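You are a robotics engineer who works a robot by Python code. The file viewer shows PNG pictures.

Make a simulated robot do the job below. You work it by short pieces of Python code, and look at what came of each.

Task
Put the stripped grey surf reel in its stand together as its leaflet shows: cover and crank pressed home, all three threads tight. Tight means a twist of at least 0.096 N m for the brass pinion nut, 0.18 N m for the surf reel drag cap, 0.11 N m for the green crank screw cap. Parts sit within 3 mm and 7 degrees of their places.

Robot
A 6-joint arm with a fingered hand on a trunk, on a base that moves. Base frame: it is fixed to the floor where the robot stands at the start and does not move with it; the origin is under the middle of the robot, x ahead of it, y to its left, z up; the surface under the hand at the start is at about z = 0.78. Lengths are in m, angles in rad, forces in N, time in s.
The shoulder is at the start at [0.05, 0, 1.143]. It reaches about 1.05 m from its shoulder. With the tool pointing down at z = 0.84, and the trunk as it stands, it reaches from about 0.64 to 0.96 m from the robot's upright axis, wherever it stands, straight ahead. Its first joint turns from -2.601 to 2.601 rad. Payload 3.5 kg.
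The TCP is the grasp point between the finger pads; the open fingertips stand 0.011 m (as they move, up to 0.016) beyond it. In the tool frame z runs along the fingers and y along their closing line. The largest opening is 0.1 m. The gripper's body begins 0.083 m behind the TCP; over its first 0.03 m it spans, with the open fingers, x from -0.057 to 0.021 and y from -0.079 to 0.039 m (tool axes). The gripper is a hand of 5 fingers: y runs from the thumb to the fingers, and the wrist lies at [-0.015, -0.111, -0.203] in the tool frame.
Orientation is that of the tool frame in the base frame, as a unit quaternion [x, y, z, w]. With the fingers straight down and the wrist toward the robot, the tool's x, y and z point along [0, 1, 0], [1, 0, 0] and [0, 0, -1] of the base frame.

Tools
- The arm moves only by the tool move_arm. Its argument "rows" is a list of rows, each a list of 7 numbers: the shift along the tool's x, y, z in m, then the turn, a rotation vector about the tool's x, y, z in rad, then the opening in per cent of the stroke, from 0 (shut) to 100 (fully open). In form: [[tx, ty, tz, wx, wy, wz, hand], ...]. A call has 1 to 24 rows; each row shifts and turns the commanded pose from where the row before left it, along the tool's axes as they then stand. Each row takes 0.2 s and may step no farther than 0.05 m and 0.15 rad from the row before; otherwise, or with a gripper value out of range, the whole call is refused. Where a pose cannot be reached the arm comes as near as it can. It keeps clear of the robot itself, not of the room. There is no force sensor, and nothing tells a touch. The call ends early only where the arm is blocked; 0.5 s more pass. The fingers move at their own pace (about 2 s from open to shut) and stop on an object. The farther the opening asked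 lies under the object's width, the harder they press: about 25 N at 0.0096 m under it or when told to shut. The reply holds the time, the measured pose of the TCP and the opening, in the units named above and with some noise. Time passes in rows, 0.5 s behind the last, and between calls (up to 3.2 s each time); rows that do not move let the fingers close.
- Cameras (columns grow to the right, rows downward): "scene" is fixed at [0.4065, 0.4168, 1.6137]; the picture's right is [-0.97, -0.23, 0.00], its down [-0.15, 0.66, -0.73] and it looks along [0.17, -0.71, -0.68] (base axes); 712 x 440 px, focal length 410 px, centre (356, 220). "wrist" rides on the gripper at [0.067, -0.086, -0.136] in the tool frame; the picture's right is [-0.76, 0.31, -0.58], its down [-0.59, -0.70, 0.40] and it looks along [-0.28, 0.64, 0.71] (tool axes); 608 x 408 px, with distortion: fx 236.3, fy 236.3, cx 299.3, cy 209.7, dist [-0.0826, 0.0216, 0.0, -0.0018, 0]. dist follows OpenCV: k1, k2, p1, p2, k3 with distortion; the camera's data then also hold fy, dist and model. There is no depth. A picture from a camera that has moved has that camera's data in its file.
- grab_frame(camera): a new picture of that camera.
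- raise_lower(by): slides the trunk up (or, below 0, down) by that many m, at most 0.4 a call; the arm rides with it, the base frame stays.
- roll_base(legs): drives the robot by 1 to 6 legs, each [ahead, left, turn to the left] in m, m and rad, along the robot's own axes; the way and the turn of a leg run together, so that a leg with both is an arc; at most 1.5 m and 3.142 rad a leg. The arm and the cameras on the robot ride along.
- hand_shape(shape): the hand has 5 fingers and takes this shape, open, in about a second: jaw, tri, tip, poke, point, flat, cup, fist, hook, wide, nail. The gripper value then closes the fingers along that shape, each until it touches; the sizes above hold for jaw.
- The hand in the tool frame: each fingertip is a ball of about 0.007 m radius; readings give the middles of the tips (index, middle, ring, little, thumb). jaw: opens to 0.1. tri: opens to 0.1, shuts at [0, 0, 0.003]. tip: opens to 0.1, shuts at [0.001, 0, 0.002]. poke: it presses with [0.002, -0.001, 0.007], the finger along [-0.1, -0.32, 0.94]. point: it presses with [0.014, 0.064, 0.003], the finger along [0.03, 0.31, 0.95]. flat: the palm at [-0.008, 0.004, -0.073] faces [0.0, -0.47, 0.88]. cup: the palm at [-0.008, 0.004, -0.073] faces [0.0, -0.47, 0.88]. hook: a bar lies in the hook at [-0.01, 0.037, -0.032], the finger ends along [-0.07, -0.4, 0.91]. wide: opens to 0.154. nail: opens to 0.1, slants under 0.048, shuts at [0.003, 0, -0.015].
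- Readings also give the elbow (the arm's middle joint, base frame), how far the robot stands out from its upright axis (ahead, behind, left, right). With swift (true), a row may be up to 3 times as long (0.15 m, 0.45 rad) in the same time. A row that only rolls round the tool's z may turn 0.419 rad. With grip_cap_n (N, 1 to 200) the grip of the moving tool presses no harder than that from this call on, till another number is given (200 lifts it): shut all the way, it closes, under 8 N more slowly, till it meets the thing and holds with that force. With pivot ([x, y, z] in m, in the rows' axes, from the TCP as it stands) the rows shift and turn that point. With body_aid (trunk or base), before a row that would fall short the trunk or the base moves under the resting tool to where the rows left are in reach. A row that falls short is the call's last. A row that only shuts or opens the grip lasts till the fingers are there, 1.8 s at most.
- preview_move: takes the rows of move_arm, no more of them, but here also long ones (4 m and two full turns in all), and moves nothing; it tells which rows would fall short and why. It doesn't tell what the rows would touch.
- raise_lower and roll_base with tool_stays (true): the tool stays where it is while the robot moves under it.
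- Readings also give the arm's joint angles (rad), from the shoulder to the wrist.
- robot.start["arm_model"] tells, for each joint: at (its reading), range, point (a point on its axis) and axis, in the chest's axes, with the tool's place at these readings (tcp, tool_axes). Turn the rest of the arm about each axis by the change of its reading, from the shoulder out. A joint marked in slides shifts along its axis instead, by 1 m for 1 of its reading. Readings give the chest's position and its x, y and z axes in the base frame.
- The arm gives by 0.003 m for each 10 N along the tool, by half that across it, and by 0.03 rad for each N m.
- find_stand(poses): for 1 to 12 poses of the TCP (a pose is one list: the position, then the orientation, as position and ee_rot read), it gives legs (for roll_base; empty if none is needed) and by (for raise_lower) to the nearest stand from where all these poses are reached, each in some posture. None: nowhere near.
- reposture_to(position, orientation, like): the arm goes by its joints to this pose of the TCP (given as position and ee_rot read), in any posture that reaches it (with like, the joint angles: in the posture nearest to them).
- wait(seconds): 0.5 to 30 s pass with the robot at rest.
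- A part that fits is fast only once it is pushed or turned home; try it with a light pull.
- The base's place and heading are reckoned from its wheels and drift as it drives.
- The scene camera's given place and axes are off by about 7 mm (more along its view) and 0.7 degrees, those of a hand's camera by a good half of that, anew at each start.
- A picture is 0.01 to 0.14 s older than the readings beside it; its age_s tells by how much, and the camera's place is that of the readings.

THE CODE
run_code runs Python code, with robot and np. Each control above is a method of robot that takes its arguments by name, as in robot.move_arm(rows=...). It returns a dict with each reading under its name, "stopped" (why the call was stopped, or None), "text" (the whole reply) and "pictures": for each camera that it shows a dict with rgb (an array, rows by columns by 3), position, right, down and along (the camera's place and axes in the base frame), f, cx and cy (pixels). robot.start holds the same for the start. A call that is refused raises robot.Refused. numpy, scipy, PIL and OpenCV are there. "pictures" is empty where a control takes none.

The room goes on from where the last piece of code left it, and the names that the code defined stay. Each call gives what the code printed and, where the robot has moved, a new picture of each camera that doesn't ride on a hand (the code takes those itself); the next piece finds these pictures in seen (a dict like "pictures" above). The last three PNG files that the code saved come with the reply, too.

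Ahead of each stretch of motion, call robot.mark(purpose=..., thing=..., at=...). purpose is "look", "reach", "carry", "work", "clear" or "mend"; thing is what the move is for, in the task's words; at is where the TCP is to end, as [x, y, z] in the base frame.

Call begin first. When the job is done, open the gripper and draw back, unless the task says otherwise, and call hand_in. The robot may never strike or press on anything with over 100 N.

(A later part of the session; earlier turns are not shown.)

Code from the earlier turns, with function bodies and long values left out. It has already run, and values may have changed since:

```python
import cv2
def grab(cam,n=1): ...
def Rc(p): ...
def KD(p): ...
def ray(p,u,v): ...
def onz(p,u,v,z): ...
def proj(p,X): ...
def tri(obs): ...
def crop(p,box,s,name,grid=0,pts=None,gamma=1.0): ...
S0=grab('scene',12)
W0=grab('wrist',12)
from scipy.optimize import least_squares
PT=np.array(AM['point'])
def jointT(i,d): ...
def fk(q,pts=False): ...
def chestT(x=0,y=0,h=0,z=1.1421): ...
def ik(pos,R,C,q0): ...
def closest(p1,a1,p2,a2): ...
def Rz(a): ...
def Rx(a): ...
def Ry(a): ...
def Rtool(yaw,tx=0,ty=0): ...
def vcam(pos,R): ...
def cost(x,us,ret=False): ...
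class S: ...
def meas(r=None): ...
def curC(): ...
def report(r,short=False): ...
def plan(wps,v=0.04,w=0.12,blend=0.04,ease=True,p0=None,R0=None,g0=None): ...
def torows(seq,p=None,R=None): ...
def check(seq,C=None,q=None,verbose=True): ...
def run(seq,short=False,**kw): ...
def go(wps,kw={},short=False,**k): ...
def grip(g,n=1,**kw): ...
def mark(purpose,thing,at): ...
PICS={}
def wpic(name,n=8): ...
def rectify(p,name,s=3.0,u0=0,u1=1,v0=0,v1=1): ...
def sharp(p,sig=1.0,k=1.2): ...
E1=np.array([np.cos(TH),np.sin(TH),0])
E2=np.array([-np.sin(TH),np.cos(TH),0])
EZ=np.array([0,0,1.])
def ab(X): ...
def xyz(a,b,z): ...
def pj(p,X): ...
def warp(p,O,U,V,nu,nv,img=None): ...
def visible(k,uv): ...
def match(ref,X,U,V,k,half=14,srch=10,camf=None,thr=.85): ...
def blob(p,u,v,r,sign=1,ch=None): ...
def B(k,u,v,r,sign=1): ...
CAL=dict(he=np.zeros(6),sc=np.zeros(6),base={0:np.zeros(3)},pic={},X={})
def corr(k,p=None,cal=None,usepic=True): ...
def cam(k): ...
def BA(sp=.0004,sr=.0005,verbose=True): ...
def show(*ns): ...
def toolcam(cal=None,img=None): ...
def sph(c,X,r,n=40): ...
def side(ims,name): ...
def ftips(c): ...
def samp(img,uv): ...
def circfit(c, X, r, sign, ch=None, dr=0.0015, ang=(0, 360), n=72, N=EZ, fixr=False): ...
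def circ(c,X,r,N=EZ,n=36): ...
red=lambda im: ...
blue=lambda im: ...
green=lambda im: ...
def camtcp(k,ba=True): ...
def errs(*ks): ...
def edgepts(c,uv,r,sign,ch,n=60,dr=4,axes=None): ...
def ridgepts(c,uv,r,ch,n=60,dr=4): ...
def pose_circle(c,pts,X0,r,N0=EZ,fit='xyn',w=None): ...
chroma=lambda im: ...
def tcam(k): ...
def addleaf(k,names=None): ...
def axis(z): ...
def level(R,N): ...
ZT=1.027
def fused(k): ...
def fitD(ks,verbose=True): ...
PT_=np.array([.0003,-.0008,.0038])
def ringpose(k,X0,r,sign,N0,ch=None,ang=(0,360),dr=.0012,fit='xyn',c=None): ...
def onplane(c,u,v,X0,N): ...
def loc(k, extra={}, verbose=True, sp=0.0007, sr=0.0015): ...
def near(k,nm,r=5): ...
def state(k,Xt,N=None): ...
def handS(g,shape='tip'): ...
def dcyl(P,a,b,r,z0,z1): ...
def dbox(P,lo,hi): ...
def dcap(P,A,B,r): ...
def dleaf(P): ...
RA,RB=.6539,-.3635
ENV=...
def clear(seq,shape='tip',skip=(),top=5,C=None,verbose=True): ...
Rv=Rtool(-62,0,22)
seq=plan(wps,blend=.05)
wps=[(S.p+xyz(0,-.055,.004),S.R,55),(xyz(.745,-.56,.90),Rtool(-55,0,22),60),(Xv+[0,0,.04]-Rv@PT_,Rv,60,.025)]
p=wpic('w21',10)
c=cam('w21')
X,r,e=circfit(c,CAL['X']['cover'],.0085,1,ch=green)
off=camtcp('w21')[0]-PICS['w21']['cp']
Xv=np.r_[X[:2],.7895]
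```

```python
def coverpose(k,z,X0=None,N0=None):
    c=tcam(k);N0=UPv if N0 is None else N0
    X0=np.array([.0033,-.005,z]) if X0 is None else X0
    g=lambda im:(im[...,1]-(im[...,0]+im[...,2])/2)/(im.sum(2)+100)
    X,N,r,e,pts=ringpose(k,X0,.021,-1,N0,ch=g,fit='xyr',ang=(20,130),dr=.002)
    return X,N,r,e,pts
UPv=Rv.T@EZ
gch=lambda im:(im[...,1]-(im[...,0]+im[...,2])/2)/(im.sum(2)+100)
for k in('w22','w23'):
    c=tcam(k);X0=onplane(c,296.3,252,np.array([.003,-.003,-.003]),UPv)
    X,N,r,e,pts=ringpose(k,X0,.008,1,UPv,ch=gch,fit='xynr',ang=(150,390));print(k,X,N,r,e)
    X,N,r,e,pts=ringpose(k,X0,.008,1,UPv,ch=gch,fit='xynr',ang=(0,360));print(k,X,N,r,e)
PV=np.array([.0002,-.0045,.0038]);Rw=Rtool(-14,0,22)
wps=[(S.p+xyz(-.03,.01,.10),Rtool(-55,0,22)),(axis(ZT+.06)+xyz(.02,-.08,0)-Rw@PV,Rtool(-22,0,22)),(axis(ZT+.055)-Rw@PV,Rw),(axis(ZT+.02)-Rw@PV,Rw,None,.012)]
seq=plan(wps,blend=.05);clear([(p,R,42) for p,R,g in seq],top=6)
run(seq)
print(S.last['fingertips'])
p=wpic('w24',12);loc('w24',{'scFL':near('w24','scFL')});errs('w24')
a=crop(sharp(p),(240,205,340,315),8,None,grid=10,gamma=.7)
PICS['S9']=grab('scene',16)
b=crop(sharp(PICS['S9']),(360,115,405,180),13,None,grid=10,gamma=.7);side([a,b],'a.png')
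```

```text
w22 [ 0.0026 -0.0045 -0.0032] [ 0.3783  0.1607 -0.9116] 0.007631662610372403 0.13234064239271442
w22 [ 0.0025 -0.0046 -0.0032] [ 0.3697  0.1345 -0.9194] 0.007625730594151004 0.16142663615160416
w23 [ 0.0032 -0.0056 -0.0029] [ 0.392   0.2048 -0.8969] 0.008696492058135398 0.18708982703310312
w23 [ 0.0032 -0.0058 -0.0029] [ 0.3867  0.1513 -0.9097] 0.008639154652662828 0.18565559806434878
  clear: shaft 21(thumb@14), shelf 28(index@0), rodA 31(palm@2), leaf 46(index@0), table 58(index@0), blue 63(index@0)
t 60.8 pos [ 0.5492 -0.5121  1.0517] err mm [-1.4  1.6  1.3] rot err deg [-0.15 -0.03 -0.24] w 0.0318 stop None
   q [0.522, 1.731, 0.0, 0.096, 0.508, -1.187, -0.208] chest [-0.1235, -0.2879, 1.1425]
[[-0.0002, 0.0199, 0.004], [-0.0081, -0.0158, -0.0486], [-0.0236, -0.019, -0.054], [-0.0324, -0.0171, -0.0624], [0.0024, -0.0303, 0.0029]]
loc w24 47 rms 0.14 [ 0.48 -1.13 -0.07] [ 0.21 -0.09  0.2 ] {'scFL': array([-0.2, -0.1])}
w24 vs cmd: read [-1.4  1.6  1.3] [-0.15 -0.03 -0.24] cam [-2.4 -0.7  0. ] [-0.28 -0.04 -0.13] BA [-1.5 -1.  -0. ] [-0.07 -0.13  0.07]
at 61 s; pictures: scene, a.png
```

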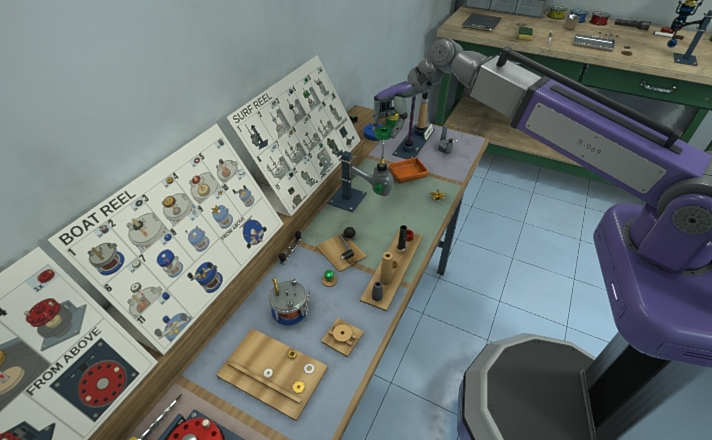

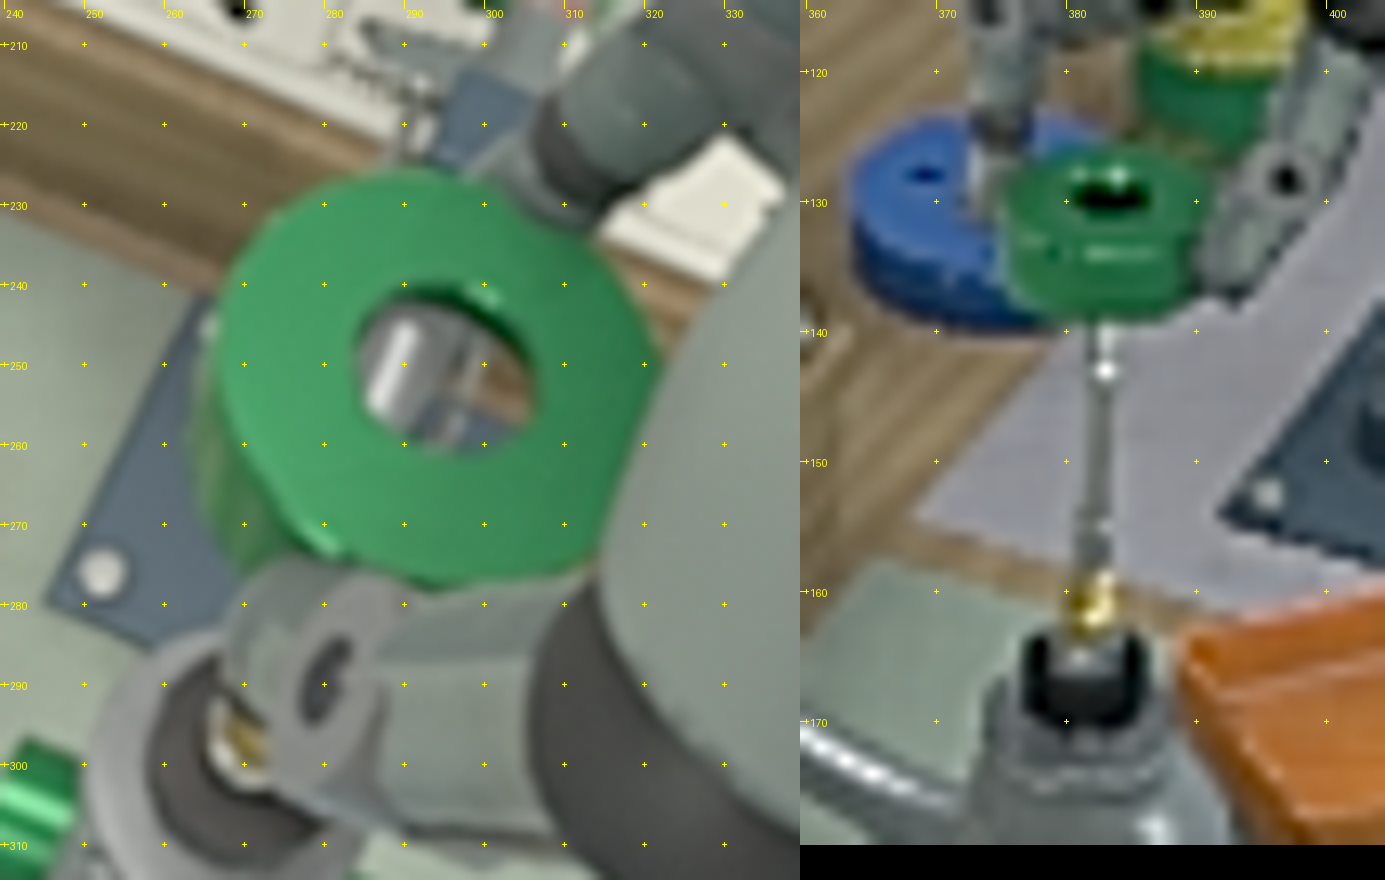

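```python
def frame(N):
    e1=np.array([1.,0,0]) if abs(N[0])<.9 else np.array([0,1.,0]);e1=e1-N*(e1@N);e1/=np.linalg.norm(e1);return e1,np.cross(N,e1)
def multifit(c,X0,N0,rings,fit='xyn',dr=2.5,iters=4,rfit=False):
    # rings: (radius, height along N, channel, sign, mask(u,v)); edges are sought in the picture
    X=np.array(X0,float);N=np.array(N0,float);N/=np.linalg.norm(N);Xr=X.copy();Nr=N.copy();f1,f2=frame(Nr);x=np.zeros(5+len(rings));t=np.linspace(0,2*np.pi,90,endpoint=False)
    def un(x):
        X=Xr+x[0]*f1+x[1]*f2+(x[2]*Nr if 'z' in fit else 0);N=Nr+(x[3]*f1+x[4]*f2 if 'n' in fit else 0);return X,N/np.linalg.norm(N)
    def model(x,j,tt):
        X,N=un(x);e1=f1-N*(f1@N);e1/=np.linalg.norm(e1);e2=np.cross(N,e1);r=rings[j][0]+(x[5+j] if rfit else 0)
        return pj(c,X+rings[j][1]*N+r*(np.cos(tt)[:,None]*e1+np.sin(tt)[:,None]*e2))
    for it in range(iters):
        data=[]
        for j,(r,h,ch,sg,mask) in enumerate(rings):
            uv=model(x,j,t);tg=model(x,j,t+.01)-uv;nn=np.c_[tg[:,1],-tg[:,0]];nn/=np.linalg.norm(nn,axis=1)[:,None]
            if ((uv-uv.mean(0))*nn).sum()<0: nn=-nn
            s=np.linspace(-dr,dr,41);g=c['rgb'].mean(2) if ch is None else ch(c['rgb'])
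            gr=cv2.GaussianBlur(np.gradient(samp(g,uv[:,None,:]+s[None,:,None]*nn[:,None,:]),axis=1),(11,1),3);gr=np.abs(gr) if sg==0 else gr*sg
            i=gr.argmax(1);ok=(i>1)&(i<39)&np.array([bool(mask(u,v)) for u,v in uv]);data.append((t[ok],(uv+s[i][:,None]*nn)[ok],nn[ok]))
        f=lambda x:np.r_[np.concatenate([((model(x,j,tt)-P)*nn).sum(1) for j,(tt,P,nn) in enumerate(data) if len(tt)]),x*1e-2]
        s=least_squares(f,x,loss='soft_l1',f_scale=.25,x_scale=[.001,.001,.001,.05,.05]+[.001]*len(rings));x=s.x;dr=max(1.5,dr*.7)
    X,N=un(x);return X,N,[round(rings[j][0]+(x[5+j] if rfit else 0),5) for j in range(len(rings))],round(float(np.median(np.abs(s.fun))),2),np.concatenate([model(x,j,d[0]) for j,d in enumerate(data) if len(d[0])])
c=tcam('w24');N0=np.array([.38,.15,-.91])
rings=[(.021,0,gch,-1,lambda u,v:(v<243 and u<296) or (u>314 and v<247)),(.021,0,lambda im:im[...,1],-1,lambda u,v:(u<276 and 252<v<270)),(.0082,0,gch,1,lambda u,v:v>252 or u<287)]
for z in(-.002,-.003,-.004):
    X0=onplane(c,295.5,250.7,np.array([.003,-.003,z]),UPv)
    X,N,rr,e,P=multifit(c,X0,N0,rings,rfit=False);tp,Rt=camtcp('w24');print(X,N,rr,e,tp+Rt@X,Rt@N,pj(cam('S'),tp+Rt@X))
X,N,rr,e,P=multifit(c,X0,N0,rings,fit='xyzn');tp,Rt=camtcp('w24');print(X,N,rr,e,tp+Rt@X,Rt@N,pj(cam('S'),tp+Rt@X))
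a=crop(sharp(PICS['w24']),(258,218,328,288),11,None,pts=np.r_[P,circ(c,X-.019*N,.021,N)],gamma=.7)
b=crop(PICS['S9'],(370,120,396,146),24,None,gamma=.7,pts=np.r_[circ(cam('S'),tp+Rt@X,.021,Rt@N),circ(cam('S'),tp+Rt@(X-.019*N),.021,Rt@N)]);side([a,b],'a.png')
```

```text
[ 0.0037 -0.0034 -0.0017] [ 0.3193  0.0028 -0.9477] [0.021, 0.021, 0.0082] 0.29 [ 0.5464 -0.5112  1.0534] [-0.0138 -0.0567  0.9983] [[383.4826 129.7306]]
[ 0.0041 -0.0039 -0.0026] [ 0.3195  0.019  -0.9474] [0.021, 0.021, 0.0082] 0.29 [ 0.5459 -0.511   1.0543] [ 0.002  -0.0603  0.9982] [[383.6776 129.4759]]
[ 0.0045 -0.0045 -0.0034] [ 0.3187  0.0323 -0.9473] [0.021, 0.021, 0.0082] 0.26 [ 0.5454 -0.5109  1.0552] [ 0.0147 -0.0642  0.9978] [[383.8784 129.2187]]
[ 0.005  -0.0051 -0.0045] [ 0.3213  0.0457 -0.9459] [0.021, 0.021, 0.0082] 0.28 [ 0.5448 -0.5107  1.0564] [ 0.0285 -0.0646  0.9975] [[384.139  128.8821]]
at 61 s; pictures: a.png
```

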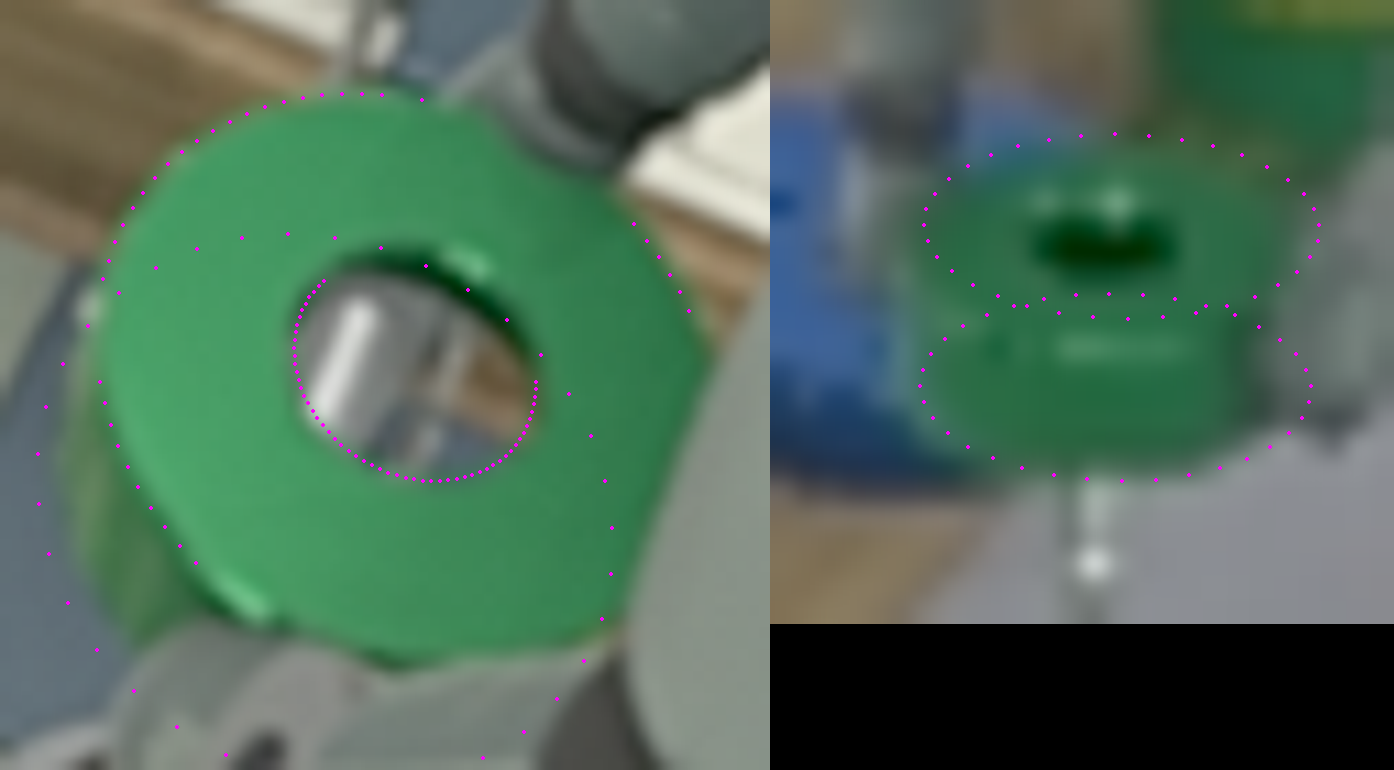

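```python
c=cam('w21');X0=np.array([.6223,-.7775,.7968])
gs=lambda im:(im[...,1]-(im[...,0]+im[...,2])/2)
print('hole',multifit(c,X0,EZ,[(.0082,0,gs,1,lambda u,v:True)],fit='xy',rfit=True)[:4])
print('rim',multifit(c,X0,EZ,[(.021,0,gs,-1,lambda u,v:v<280)],fit='xy',rfit=True)[:4])
print('rim n',multifit(c,X0,EZ,[(.021,0,gs,-1,lambda u,v:v<280)],fit='xyn',rfit=True)[:4])
ims=[]
ims.append(crop(sharp(PICS['w21']),(250,238,316,300),11,None,pts=np.r_[circ(c,X0,.0207),circ(c,X0-[0,0,.018],.0207)],gamma=.7))
c=cam('w13');ims.append(crop(sharp(PICS['w13']),(238,85,278,122),16,None,pts=np.r_[circ(c,X0,.0207),circ(c,X0-[0,0,.018],.0207)],gamma=.7));side(ims,'b.png')
c=tcam('w24')
rings=[(.0207,0,gs,-1,lambda u,v:(v<243 and u<296) or (u>314 and v<247) or (u<276 and 245<v<268) or (v>275 and 290<u<296)),(.0207,-.018,gs,-1,lambda u,v:(u<269 and 250<v<274)),(.0082,0,gs,1,lambda u,v:True)]
for z in(-.0015,-.0025):
    X0=onplane(c,295.5,250.7,np.array([.003,-.003,z]),UPv)
    X,N,rr,e,P=multifit(c,X0,N0,rings,rfit=False,dr=3);tp,Rt=camtcp('w24');print(X,N,rr,e,tp+Rt@X,Rt@N,pj(cam('S'),tp+Rt@X))
a=crop(sharp(PICS['w24']),(258,218,328,288),11,None,pts=P,gamma=.7)
b=crop(PICS['S9'],(370,120,396,146),24,None,gamma=.7,pts=np.r_[circ(cam('S'),tp+Rt@X,.0207,Rt@N),circ(cam('S'),tp+Rt@(X-.018*N),.0207,Rt@N)]);side([a,b],'a.png')
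```

```text
hole (array([ 0.6223, -0.7775,  0.7968]), array([0., 0., 1.]), [np.float64(0.00804)], 0.24)
rim (array([ 0.6228, -0.7775,  0.7968]), array([0., 0., 1.]), [np.float64(0.02113)], 0.17)
rim n (array([ 0.6229, -0.7777,  0.7968]), array([ 0.0046, -0.0255,  0.9997]), [np.float64(0.02123)], 0.17)
[ 0.0037 -0.0031 -0.0012] [ 0.3529 -0.0323 -0.9351] [0.0207, 0.0207, 0.0082] 0.32 [ 0.5467 -0.5111  1.0529] [-0.0392 -0.0134  0.9991] [[383.3363 129.9011]]
[ 0.0041 -0.0037 -0.0021] [ 0.3575 -0.0283 -0.9335] [0.0207, 0.0207, 0.0082] 0.3 [ 0.5462 -0.5109  1.0538] [-0.0342 -0.0096  0.9994] [[383.5446 129.6393]]
at 61 s; pictures: b.png, a.png
```

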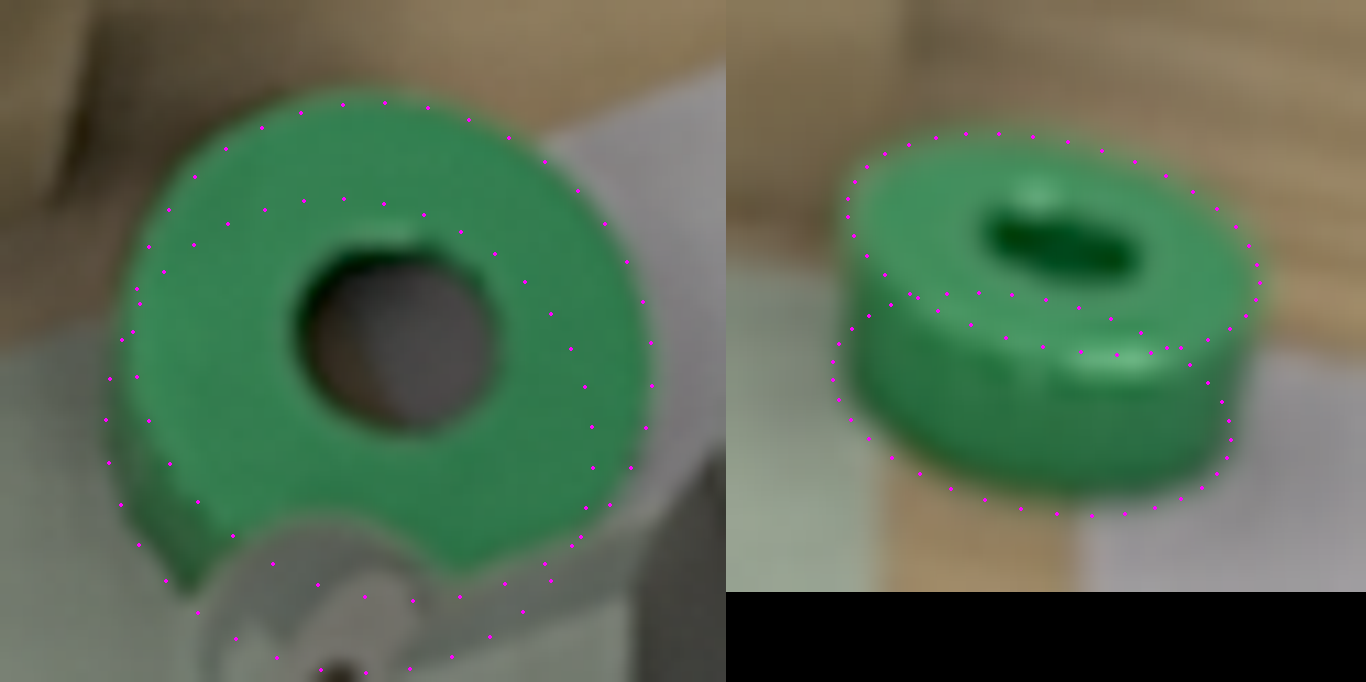

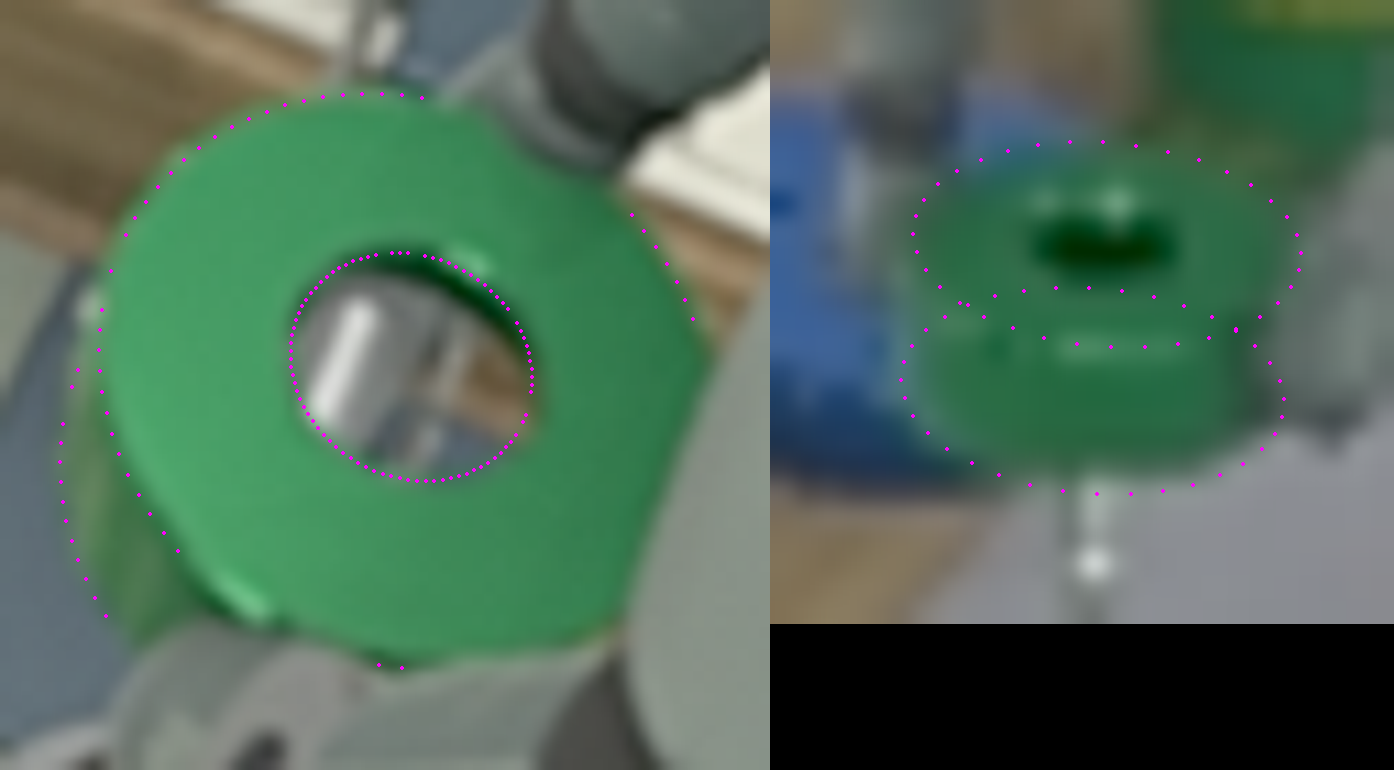

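```python
c=tcam('w24')
rings=[(.0212,-.0003,gs,-1,lambda u,v:(v<243 and u<296) or (u>314 and v<247)),(.0203,-.0165,gs,-1,lambda u,v:(u<269 and 252<v<274)),(.0081,0,gs,1,lambda u,v:v>250 or u<287)]
for z in(-.001,-.002):
    X0=onplane(c,295.5,250.7,np.array([.003,-.003,z]),UPv)
    X,N,rr,e,P=multifit(c,X0,N0,rings,rfit=False,dr=3);tp,Rt=camtcp('w24');print(X,N,rr,e,tp+Rt@X,Rt@N,pj(cam('S'),tp+Rt@X))
    print('  hole only',multifit(c,X0,N0,[(.0081,0,None,0,lambda u,v:False),(.0081,0,gs,1,lambda u,v:True)],rfit=True,dr=2)[:4])
    print('  rim only',multifit(c,X0,N0,[(.0212,-.0003,gs,-1,lambda u,v:(v<243 and u<296) or (u>314 and v<247)),(.0205,0,None,-1,lambda u,v:(u<277 and 250<v<270))],dr=2)[:4])
ims=[]
for nx in(0,.07,.14):
    Nw=np.array([nx*.97,-nx*.24,1]);Nw/=np.linalg.norm(Nw);W=np.array([.5467,-.5111,1.053])
    ims.append(crop(PICS['S9'],(370,120,396,146),18,None,gamma=.7,pts=np.r_[circ(cam('S'),W,.0212,Nw),circ(cam('S'),W-.0165*Nw,.0203,Nw),circ(cam('S'),W,.008,Nw,n=14)]))
side(ims,'a.png')
```

```text
[ 0.0035 -0.0031 -0.0008] [ 0.3136 -0.0084 -0.9495] [0.0212, 0.0203, 0.0081] 0.28 [ 0.5467 -0.5111  1.0525] [-0.0261 -0.0598  0.9979] [[383.3435 130.0337]]
  hole only (array([ 0.0034, -0.003 , -0.0009]), array([ 0.3377,  0.0941, -0.9365]), [np.float64(0.0081), np.float64(0.00857)], 0.21)
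  rim only (array([ 0.0036, -0.0025, -0.0007]), array([ 0.3632, -0.0053, -0.9317]), [0.0212, 0.0205], 0.12)
[ 0.0039 -0.0036 -0.0017] [ 0.335  -0.0154 -0.9421] [0.0212, 0.0203, 0.0081] 0.29 [ 0.5462 -0.511   1.0534] [-0.0275 -0.0362  0.999 ] [[383.5345 129.772 ]]
  hole only (array([ 0.0038, -0.0035, -0.0017]), array([ 0.3357,  0.098 , -0.9369]), [np.float64(0.0081), np.float64(0.00851)], 0.19)
  rim only (array([ 0.0039, -0.003 , -0.0016]), array([ 0.3695,  0.0008, -0.9292]), [0.0212, 0.0205], 0.21)
at 61 s; pictures: a.png
```

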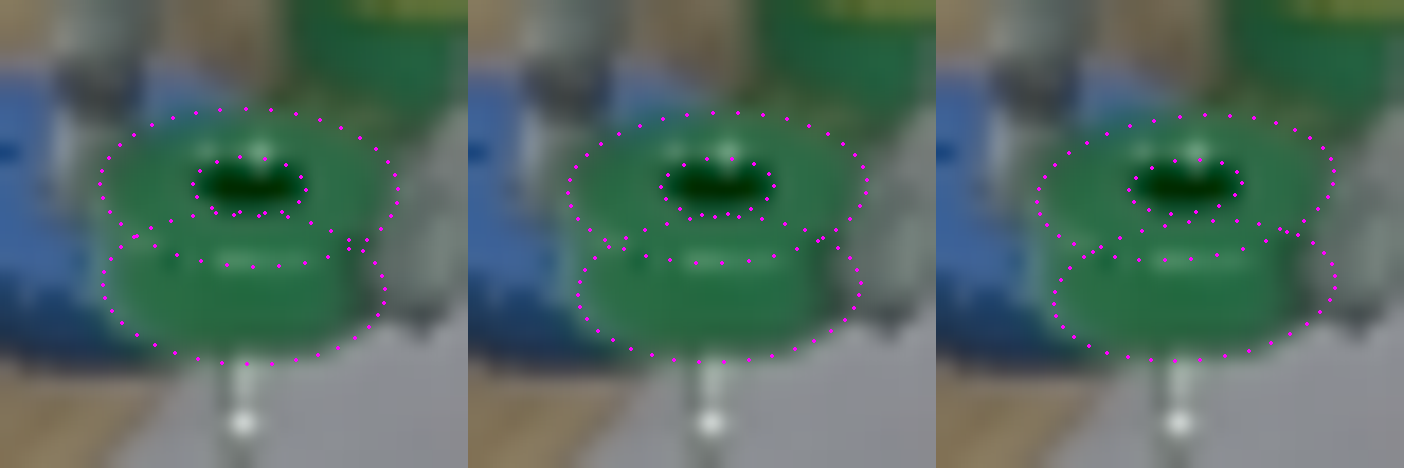

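```python
p0=S.p+[0,0,0]
go([(p0+[0,0,-.022],None,None,.011),(p0+[0,0,-.075],None,None,.018),(p0+[0,0,-.096],None,None,.007)],blend=0,ease=False)
p=wpic('w25',10);loc('w25',{'scFL':near('w25','scFL')});errs('w25');print(S.last['fingertips'])
c=tcam('w25')
rings=[(.0212,-.0003,gs,-1,lambda u,v:(v<243 and u<290) or (u>314 and v<247)),(.0081,0,gs,1,lambda u,v:v>250 or u<287)]
X,N,rr,e,P=multifit(c,np.array([.0037,-.0032,-.0012]),UPv,rings,fit='xy',dr=3);print(X,e);state('w25',X)
a=crop(sharp(p),(240,185,350,305),7.5,None,grid=10,gamma=.7,pts=P)
PICS['S9']=grab('scene',16)
b=crop(sharp(PICS['S9']),(360,125,405,195),13,None,grid=10,gamma=.7);side([a,b],'a.png')
```

```text
t 62.9 pos [ 0.5475 -0.5126  0.9536] err mm [-3.1  1.1 -0.8] rot err deg [-0.05  0.03 -0.16] w 0.0317 stop None
   q [0.522, 1.56, 0.0, 0.089, 0.55, -1.04, -0.304] chest [-0.1234, -0.2879, 1.1424]
loc w25 41 rms 0.12 [0.54 0.35 0.15] [-0.07 -0.05 -0.01] {'scFL': array([-0.2,  0.2])}
w25 vs cmd: read [-3.1  1.1 -0.8] [-0.05  0.03 -0.16] cam [-2.6 -0.3 -1.3] [-0.12  0.03 -0.15] BA [-1.9 -0.2 -1. ] [-0.19 -0.03 -0.16]
[[-0.0002, 0.0199, 0.004], [-0.0081, -0.0158, -0.0486], [-0.0236, -0.019, -0.054], [-0.0324, -0.0171, -0.0624], [-0.0004, -0.0309, 0.0024]]
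[ 0.0027 -0.0041 -0.0016] 0.37
part at [ 0.5452 -0.5111  0.9559] off axis mm [-1.4 -0. ]
at 63 s; pictures: scene, a.png
```

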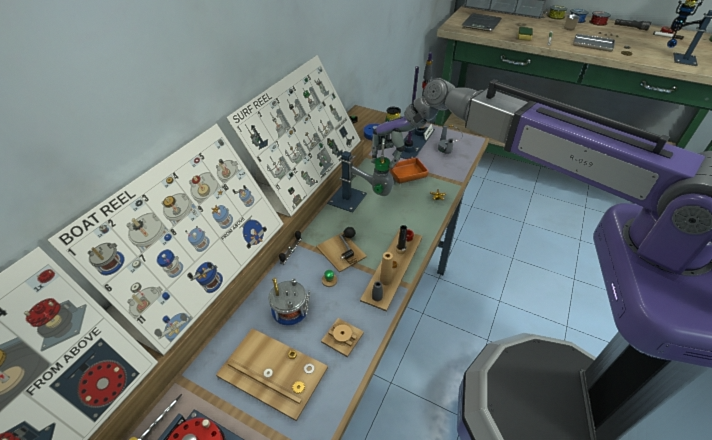

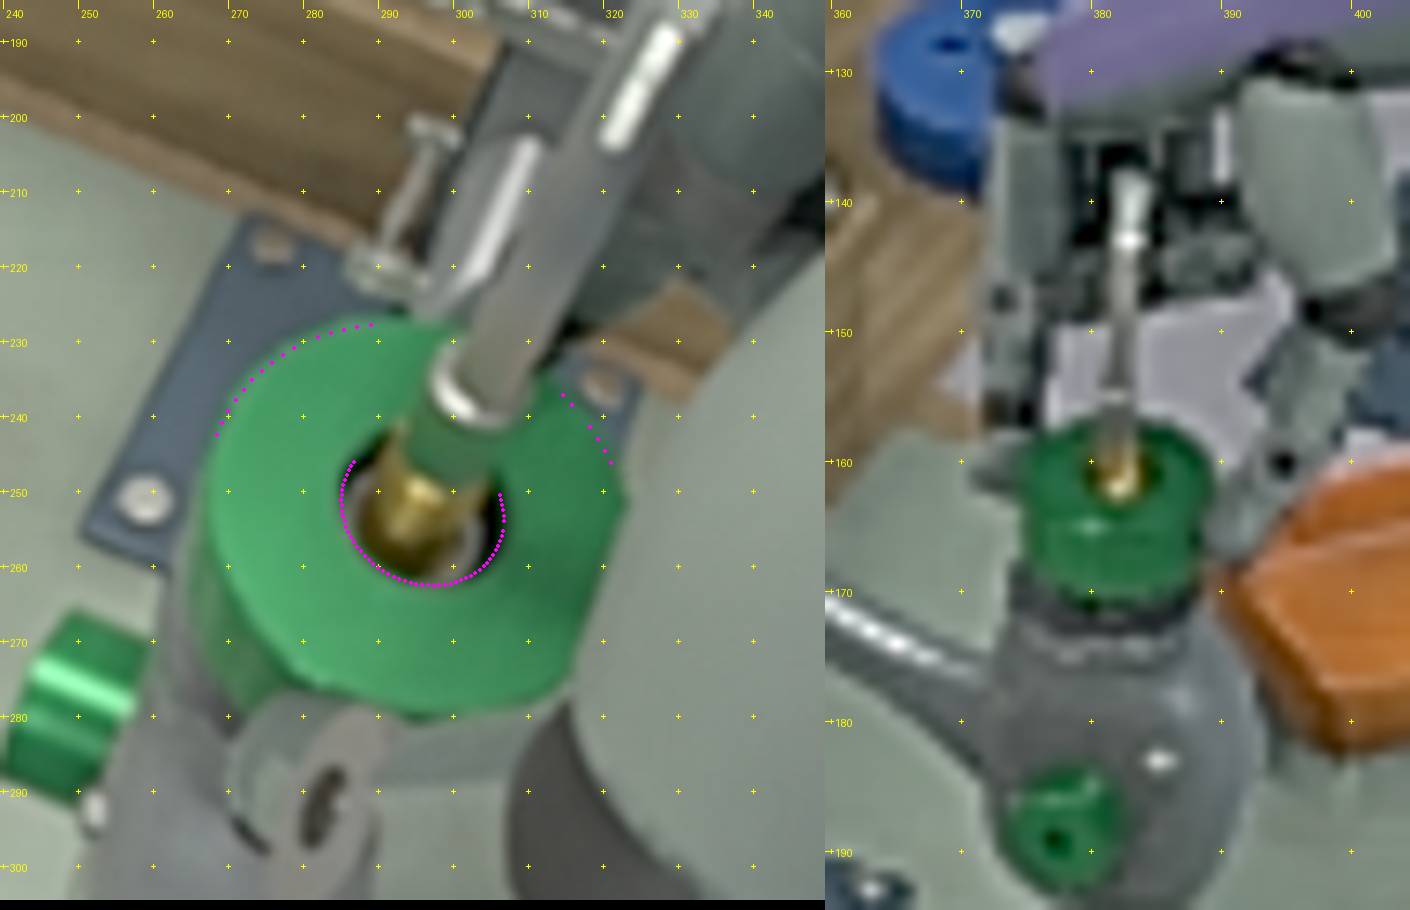

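```python
mark('work','cover',S.p+[0,0,-.013])
p0=S.p+[.0009,0,0]
go([(p0+[0,0,-.002],None,None,.002),(p0+[0,0,-.017],None,None,.003)],blend=0,ease=False)
def covercheck(k):
    p=wpic(k,10);loc(k,{'scFL':near(k,'scFL')});errs(k);print(S.last['fingertips'])
    c=cam(k);tp,Rt=camtcp(k)
    rings=[(.0212,-.0003,gs,-1,lambda u,v:(v<243 and u<290) or (u>314 and v<247)),(.0081,0,gs,1,lambda u,v:v>250 or u<287)]
    X,N,rr,e,P=multifit(tcam(k),np.array([.0032,-.0036,-.0014]),UPv,rings,fit='xy',dr=3);print(X,e);state(k,X)
    a=crop(sharp(p),(240,195,350,305),7.5,None,grid=10,gamma=.7,pts=P)
    PICS['S9']=grab('scene',16)
    b=crop(sharp(PICS['S9']),(362,145,402,195),16,None,grid=10,gamma=.7);side([a,b],'a.png')
covercheck('w26')
```

```text
t 64.7 pos [ 0.5492 -0.5136  0.9408] err mm [-2.3  0.1  3.4] rot err deg [-0.07 -0.13 -0.19] w 0.0341 stop None
   q [0.522, 1.538, 0.0, 0.091, 0.559, -1.021, -0.318] chest [-0.1244, -0.2874, 1.1421]
loc w26 40 rms 0.06 [ 0.7  -0.49  0.51] [-0.05 -0.06 -0.12] {'scFL': array([-0.1,  0.2])}
w26 vs cmd: read [-2.3  0.1  3.4] [-0.07 -0.13 -0.19] cam [-2.1  0.7  2.9] [-0.18 -0.06  0.04] BA [-1.4 -0.2  3.5] [-0.23 -0.11 -0.08]
[[-0.0004, 0.0186, 0.0043], [-0.0081, -0.0158, -0.0486], [-0.0236, -0.019, -0.054], [-0.0324, -0.0171, -0.0624], [0.001, -0.031, 0.0029]]
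[ 0.0029 -0.0036 -0.0015] 0.32
part at [ 0.5472 -0.511   0.9434] off axis mm [0.6 0.1]
at 65 s; pictures: scene, a.png
```

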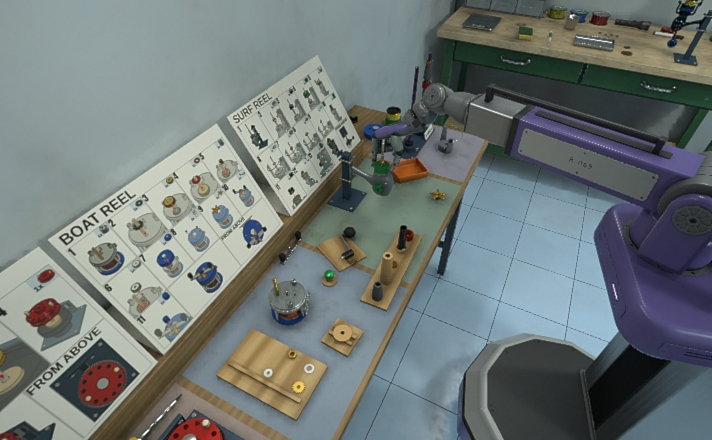

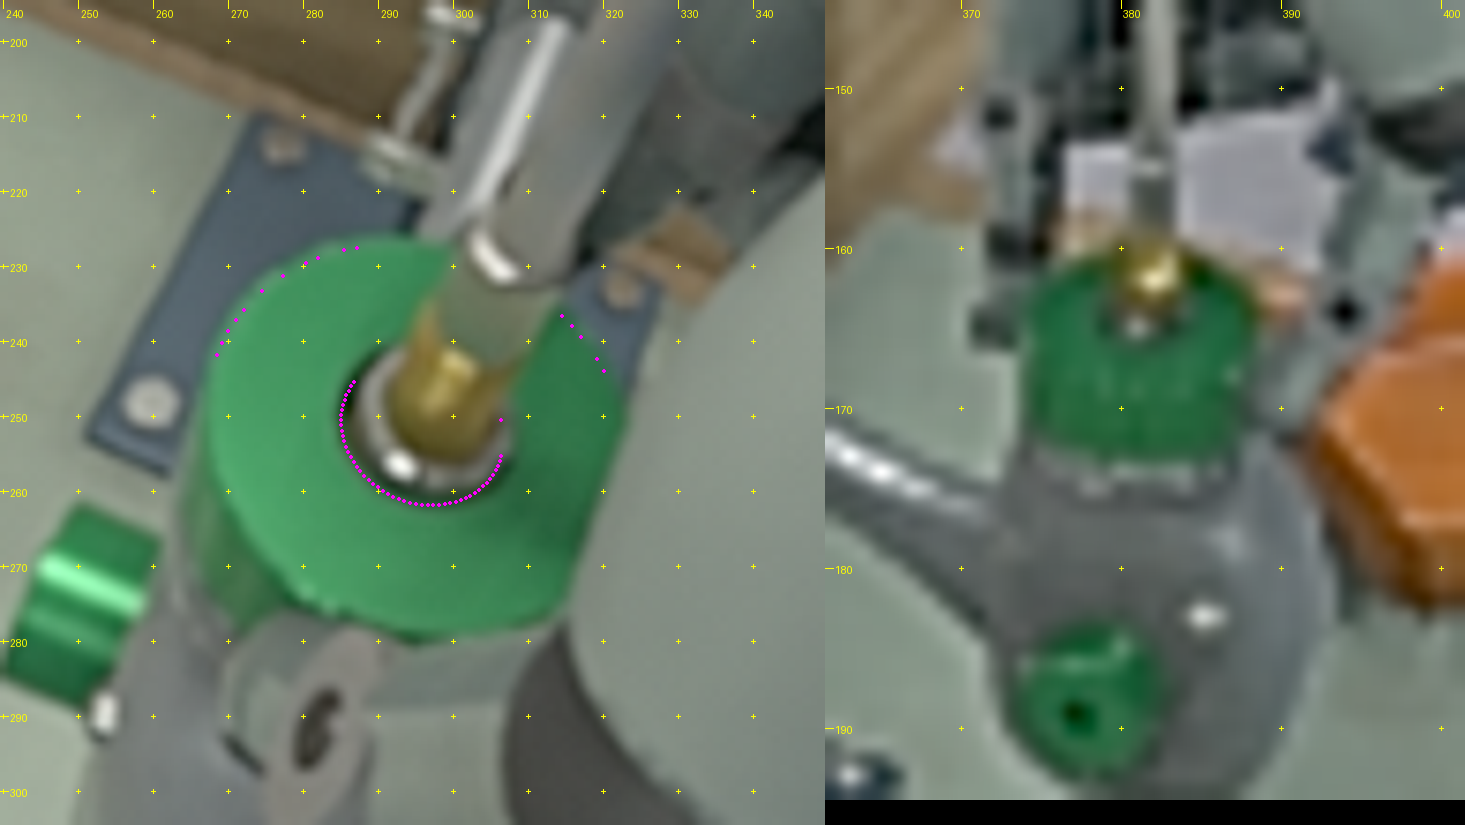

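```python
p0=S.p.copy()
run([(p0+[0,0,-.002],S.R,0),(p0+[0,0,-.004],S.R,0)],True)
p=wpic('w27',6);loc('w27',{'scFL':near('w27','scFL')});errs('w27')
run([(p0+[0,0,d],S.R,0) for d in(0,.004,.006,.007)],True)
covercheck('w28')
```

```text
t 65.5 pos [ 0.5509 -0.5147  0.9393] err mm [-0.6 -1.   5.9] rot err deg [-0.08 -0.12 -0.26] w 0.0332 stop None
loc w27 41 rms 0.06 [-0.32 -0.27 -0.16] [0.01 0.03 0.02] {'scFL': array([-0.1,  0.2])}
w27 vs cmd: read [-0.6 -1.   5.9] [-0.08 -0.12 -0.26] cam [-1.9 -1.1  6.3] [-0.21 -0.14 -0.32] BA [-2.3 -1.3  6.1] [-0.2  -0.11 -0.3 ]
t 66.5 pos [ 0.5493 -0.5134  0.9422] err mm [-2.2  0.3 -2.2] rot err deg [-0.16 -0.06 -0.08] w 0.0316 stop None
loc w28 40 rms 0.06 [ 0.61  0.05 -0.05] [-0.01 -0.03  0.01] {'scFL': array([-0.2,  0.3])}
w28 vs cmd: read [-2.2  0.3 -2.2] [-0.16 -0.06 -0.08] cam [-1.8  0.3 -1.9] [-0.27  0.11 -0.1 ] BA [-1.1  0.4 -1.9] [-0.28  0.08 -0.09]
[[-0.0004, 0.0192, 0.0042], [-0.008, -0.0155, -0.0504], [-0.0236, -0.019, -0.054], [-0.0324, -0.0171, -0.0624], [0.0002, -0.0314, 0.0027]]
[ 0.0026 -0.0045 -0.0017] 0.35
part at [ 0.5465 -0.5106  0.945 ] off axis mm [-0.1  0.5]
at 67 s; pictures: scene, a.png
```

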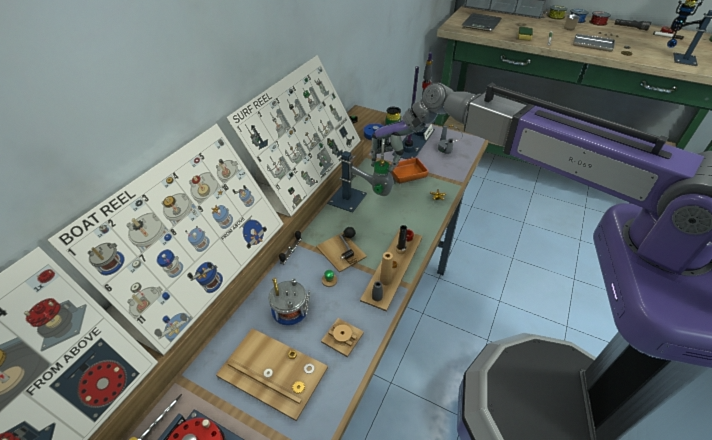

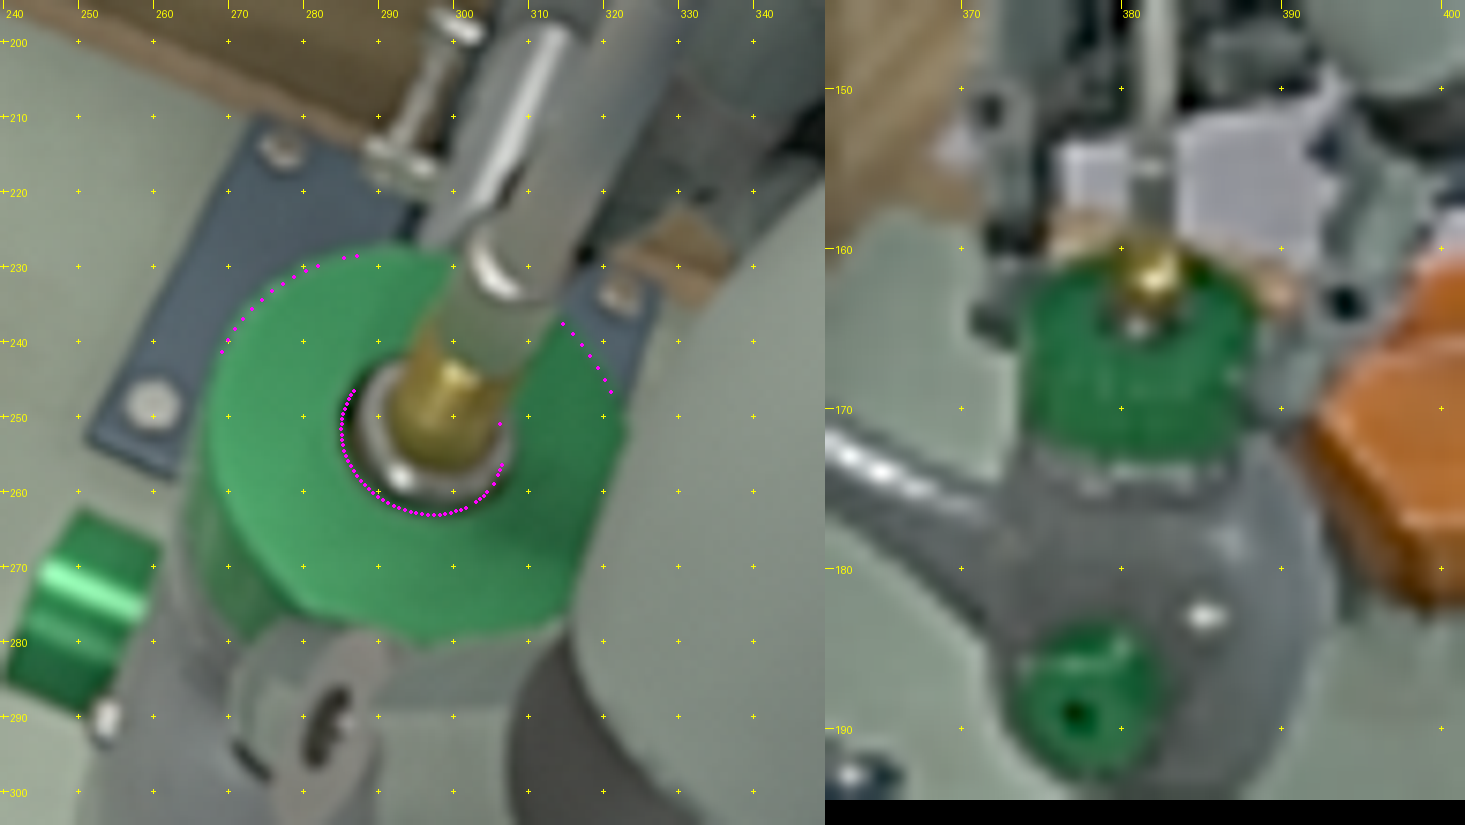

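```python
for k in('w26','w27','w28'):
    c=cam(k)
    rings=[(.0212,-.0003,gs,-1,lambda u,v:(v<243 and u<290) or (u>314 and v<247)),(.0081,0,gs,1,lambda u,v:v>250 or u<287)]
    X,N,rr,e,P=multifit(c,axis(.9435),EZ,rings,fit='xy',dr=2.5)
    Xs=multifit(c,axis(.948),EZ,[(.0077,0,None,-1,lambda u,v:u<293 and v>244)],fit='xy',dr=2)[0]
    print(k,X,e,Xs,pj(c,X)-pj(c,Xs),camtcp(k)[0])
```

```text
w26 [ 0.5472 -0.5109  0.9435] 0.34 [ 0.5464 -0.5116  0.948 ] [[-2.3078  1.7411]] [ 0.5501 -0.5139  0.9409]
w27 [ 0.5473 -0.5106  0.9435] 0.44 [ 0.5464 -0.5114  0.948 ] [[-2.5439  1.5415]] [ 0.5492 -0.5151  0.9395]
w28 [ 0.5473 -0.5108  0.9435] 0.36 [ 0.5464 -0.5115  0.948 ] [[-2.4219  1.602 ]] [ 0.5504 -0.5134  0.9425]
at 67 s; pictures: none, as the robot has not moved
```

```python
a=crop(sharp(W0),(262,355,332,408),13,None,grid=5,gamma=.7);a.save('a.png')
b=crop(sharp(S0),(432,118,468,158),24,'b.png',grid=5,gamma=.7)
rectify(sharp(PICS['w3'],1.1,1.5),'c.png',9,.0,.42,.28,.62)
```

```text
at 67 s; pictures: a.png, b.png, c.png
```

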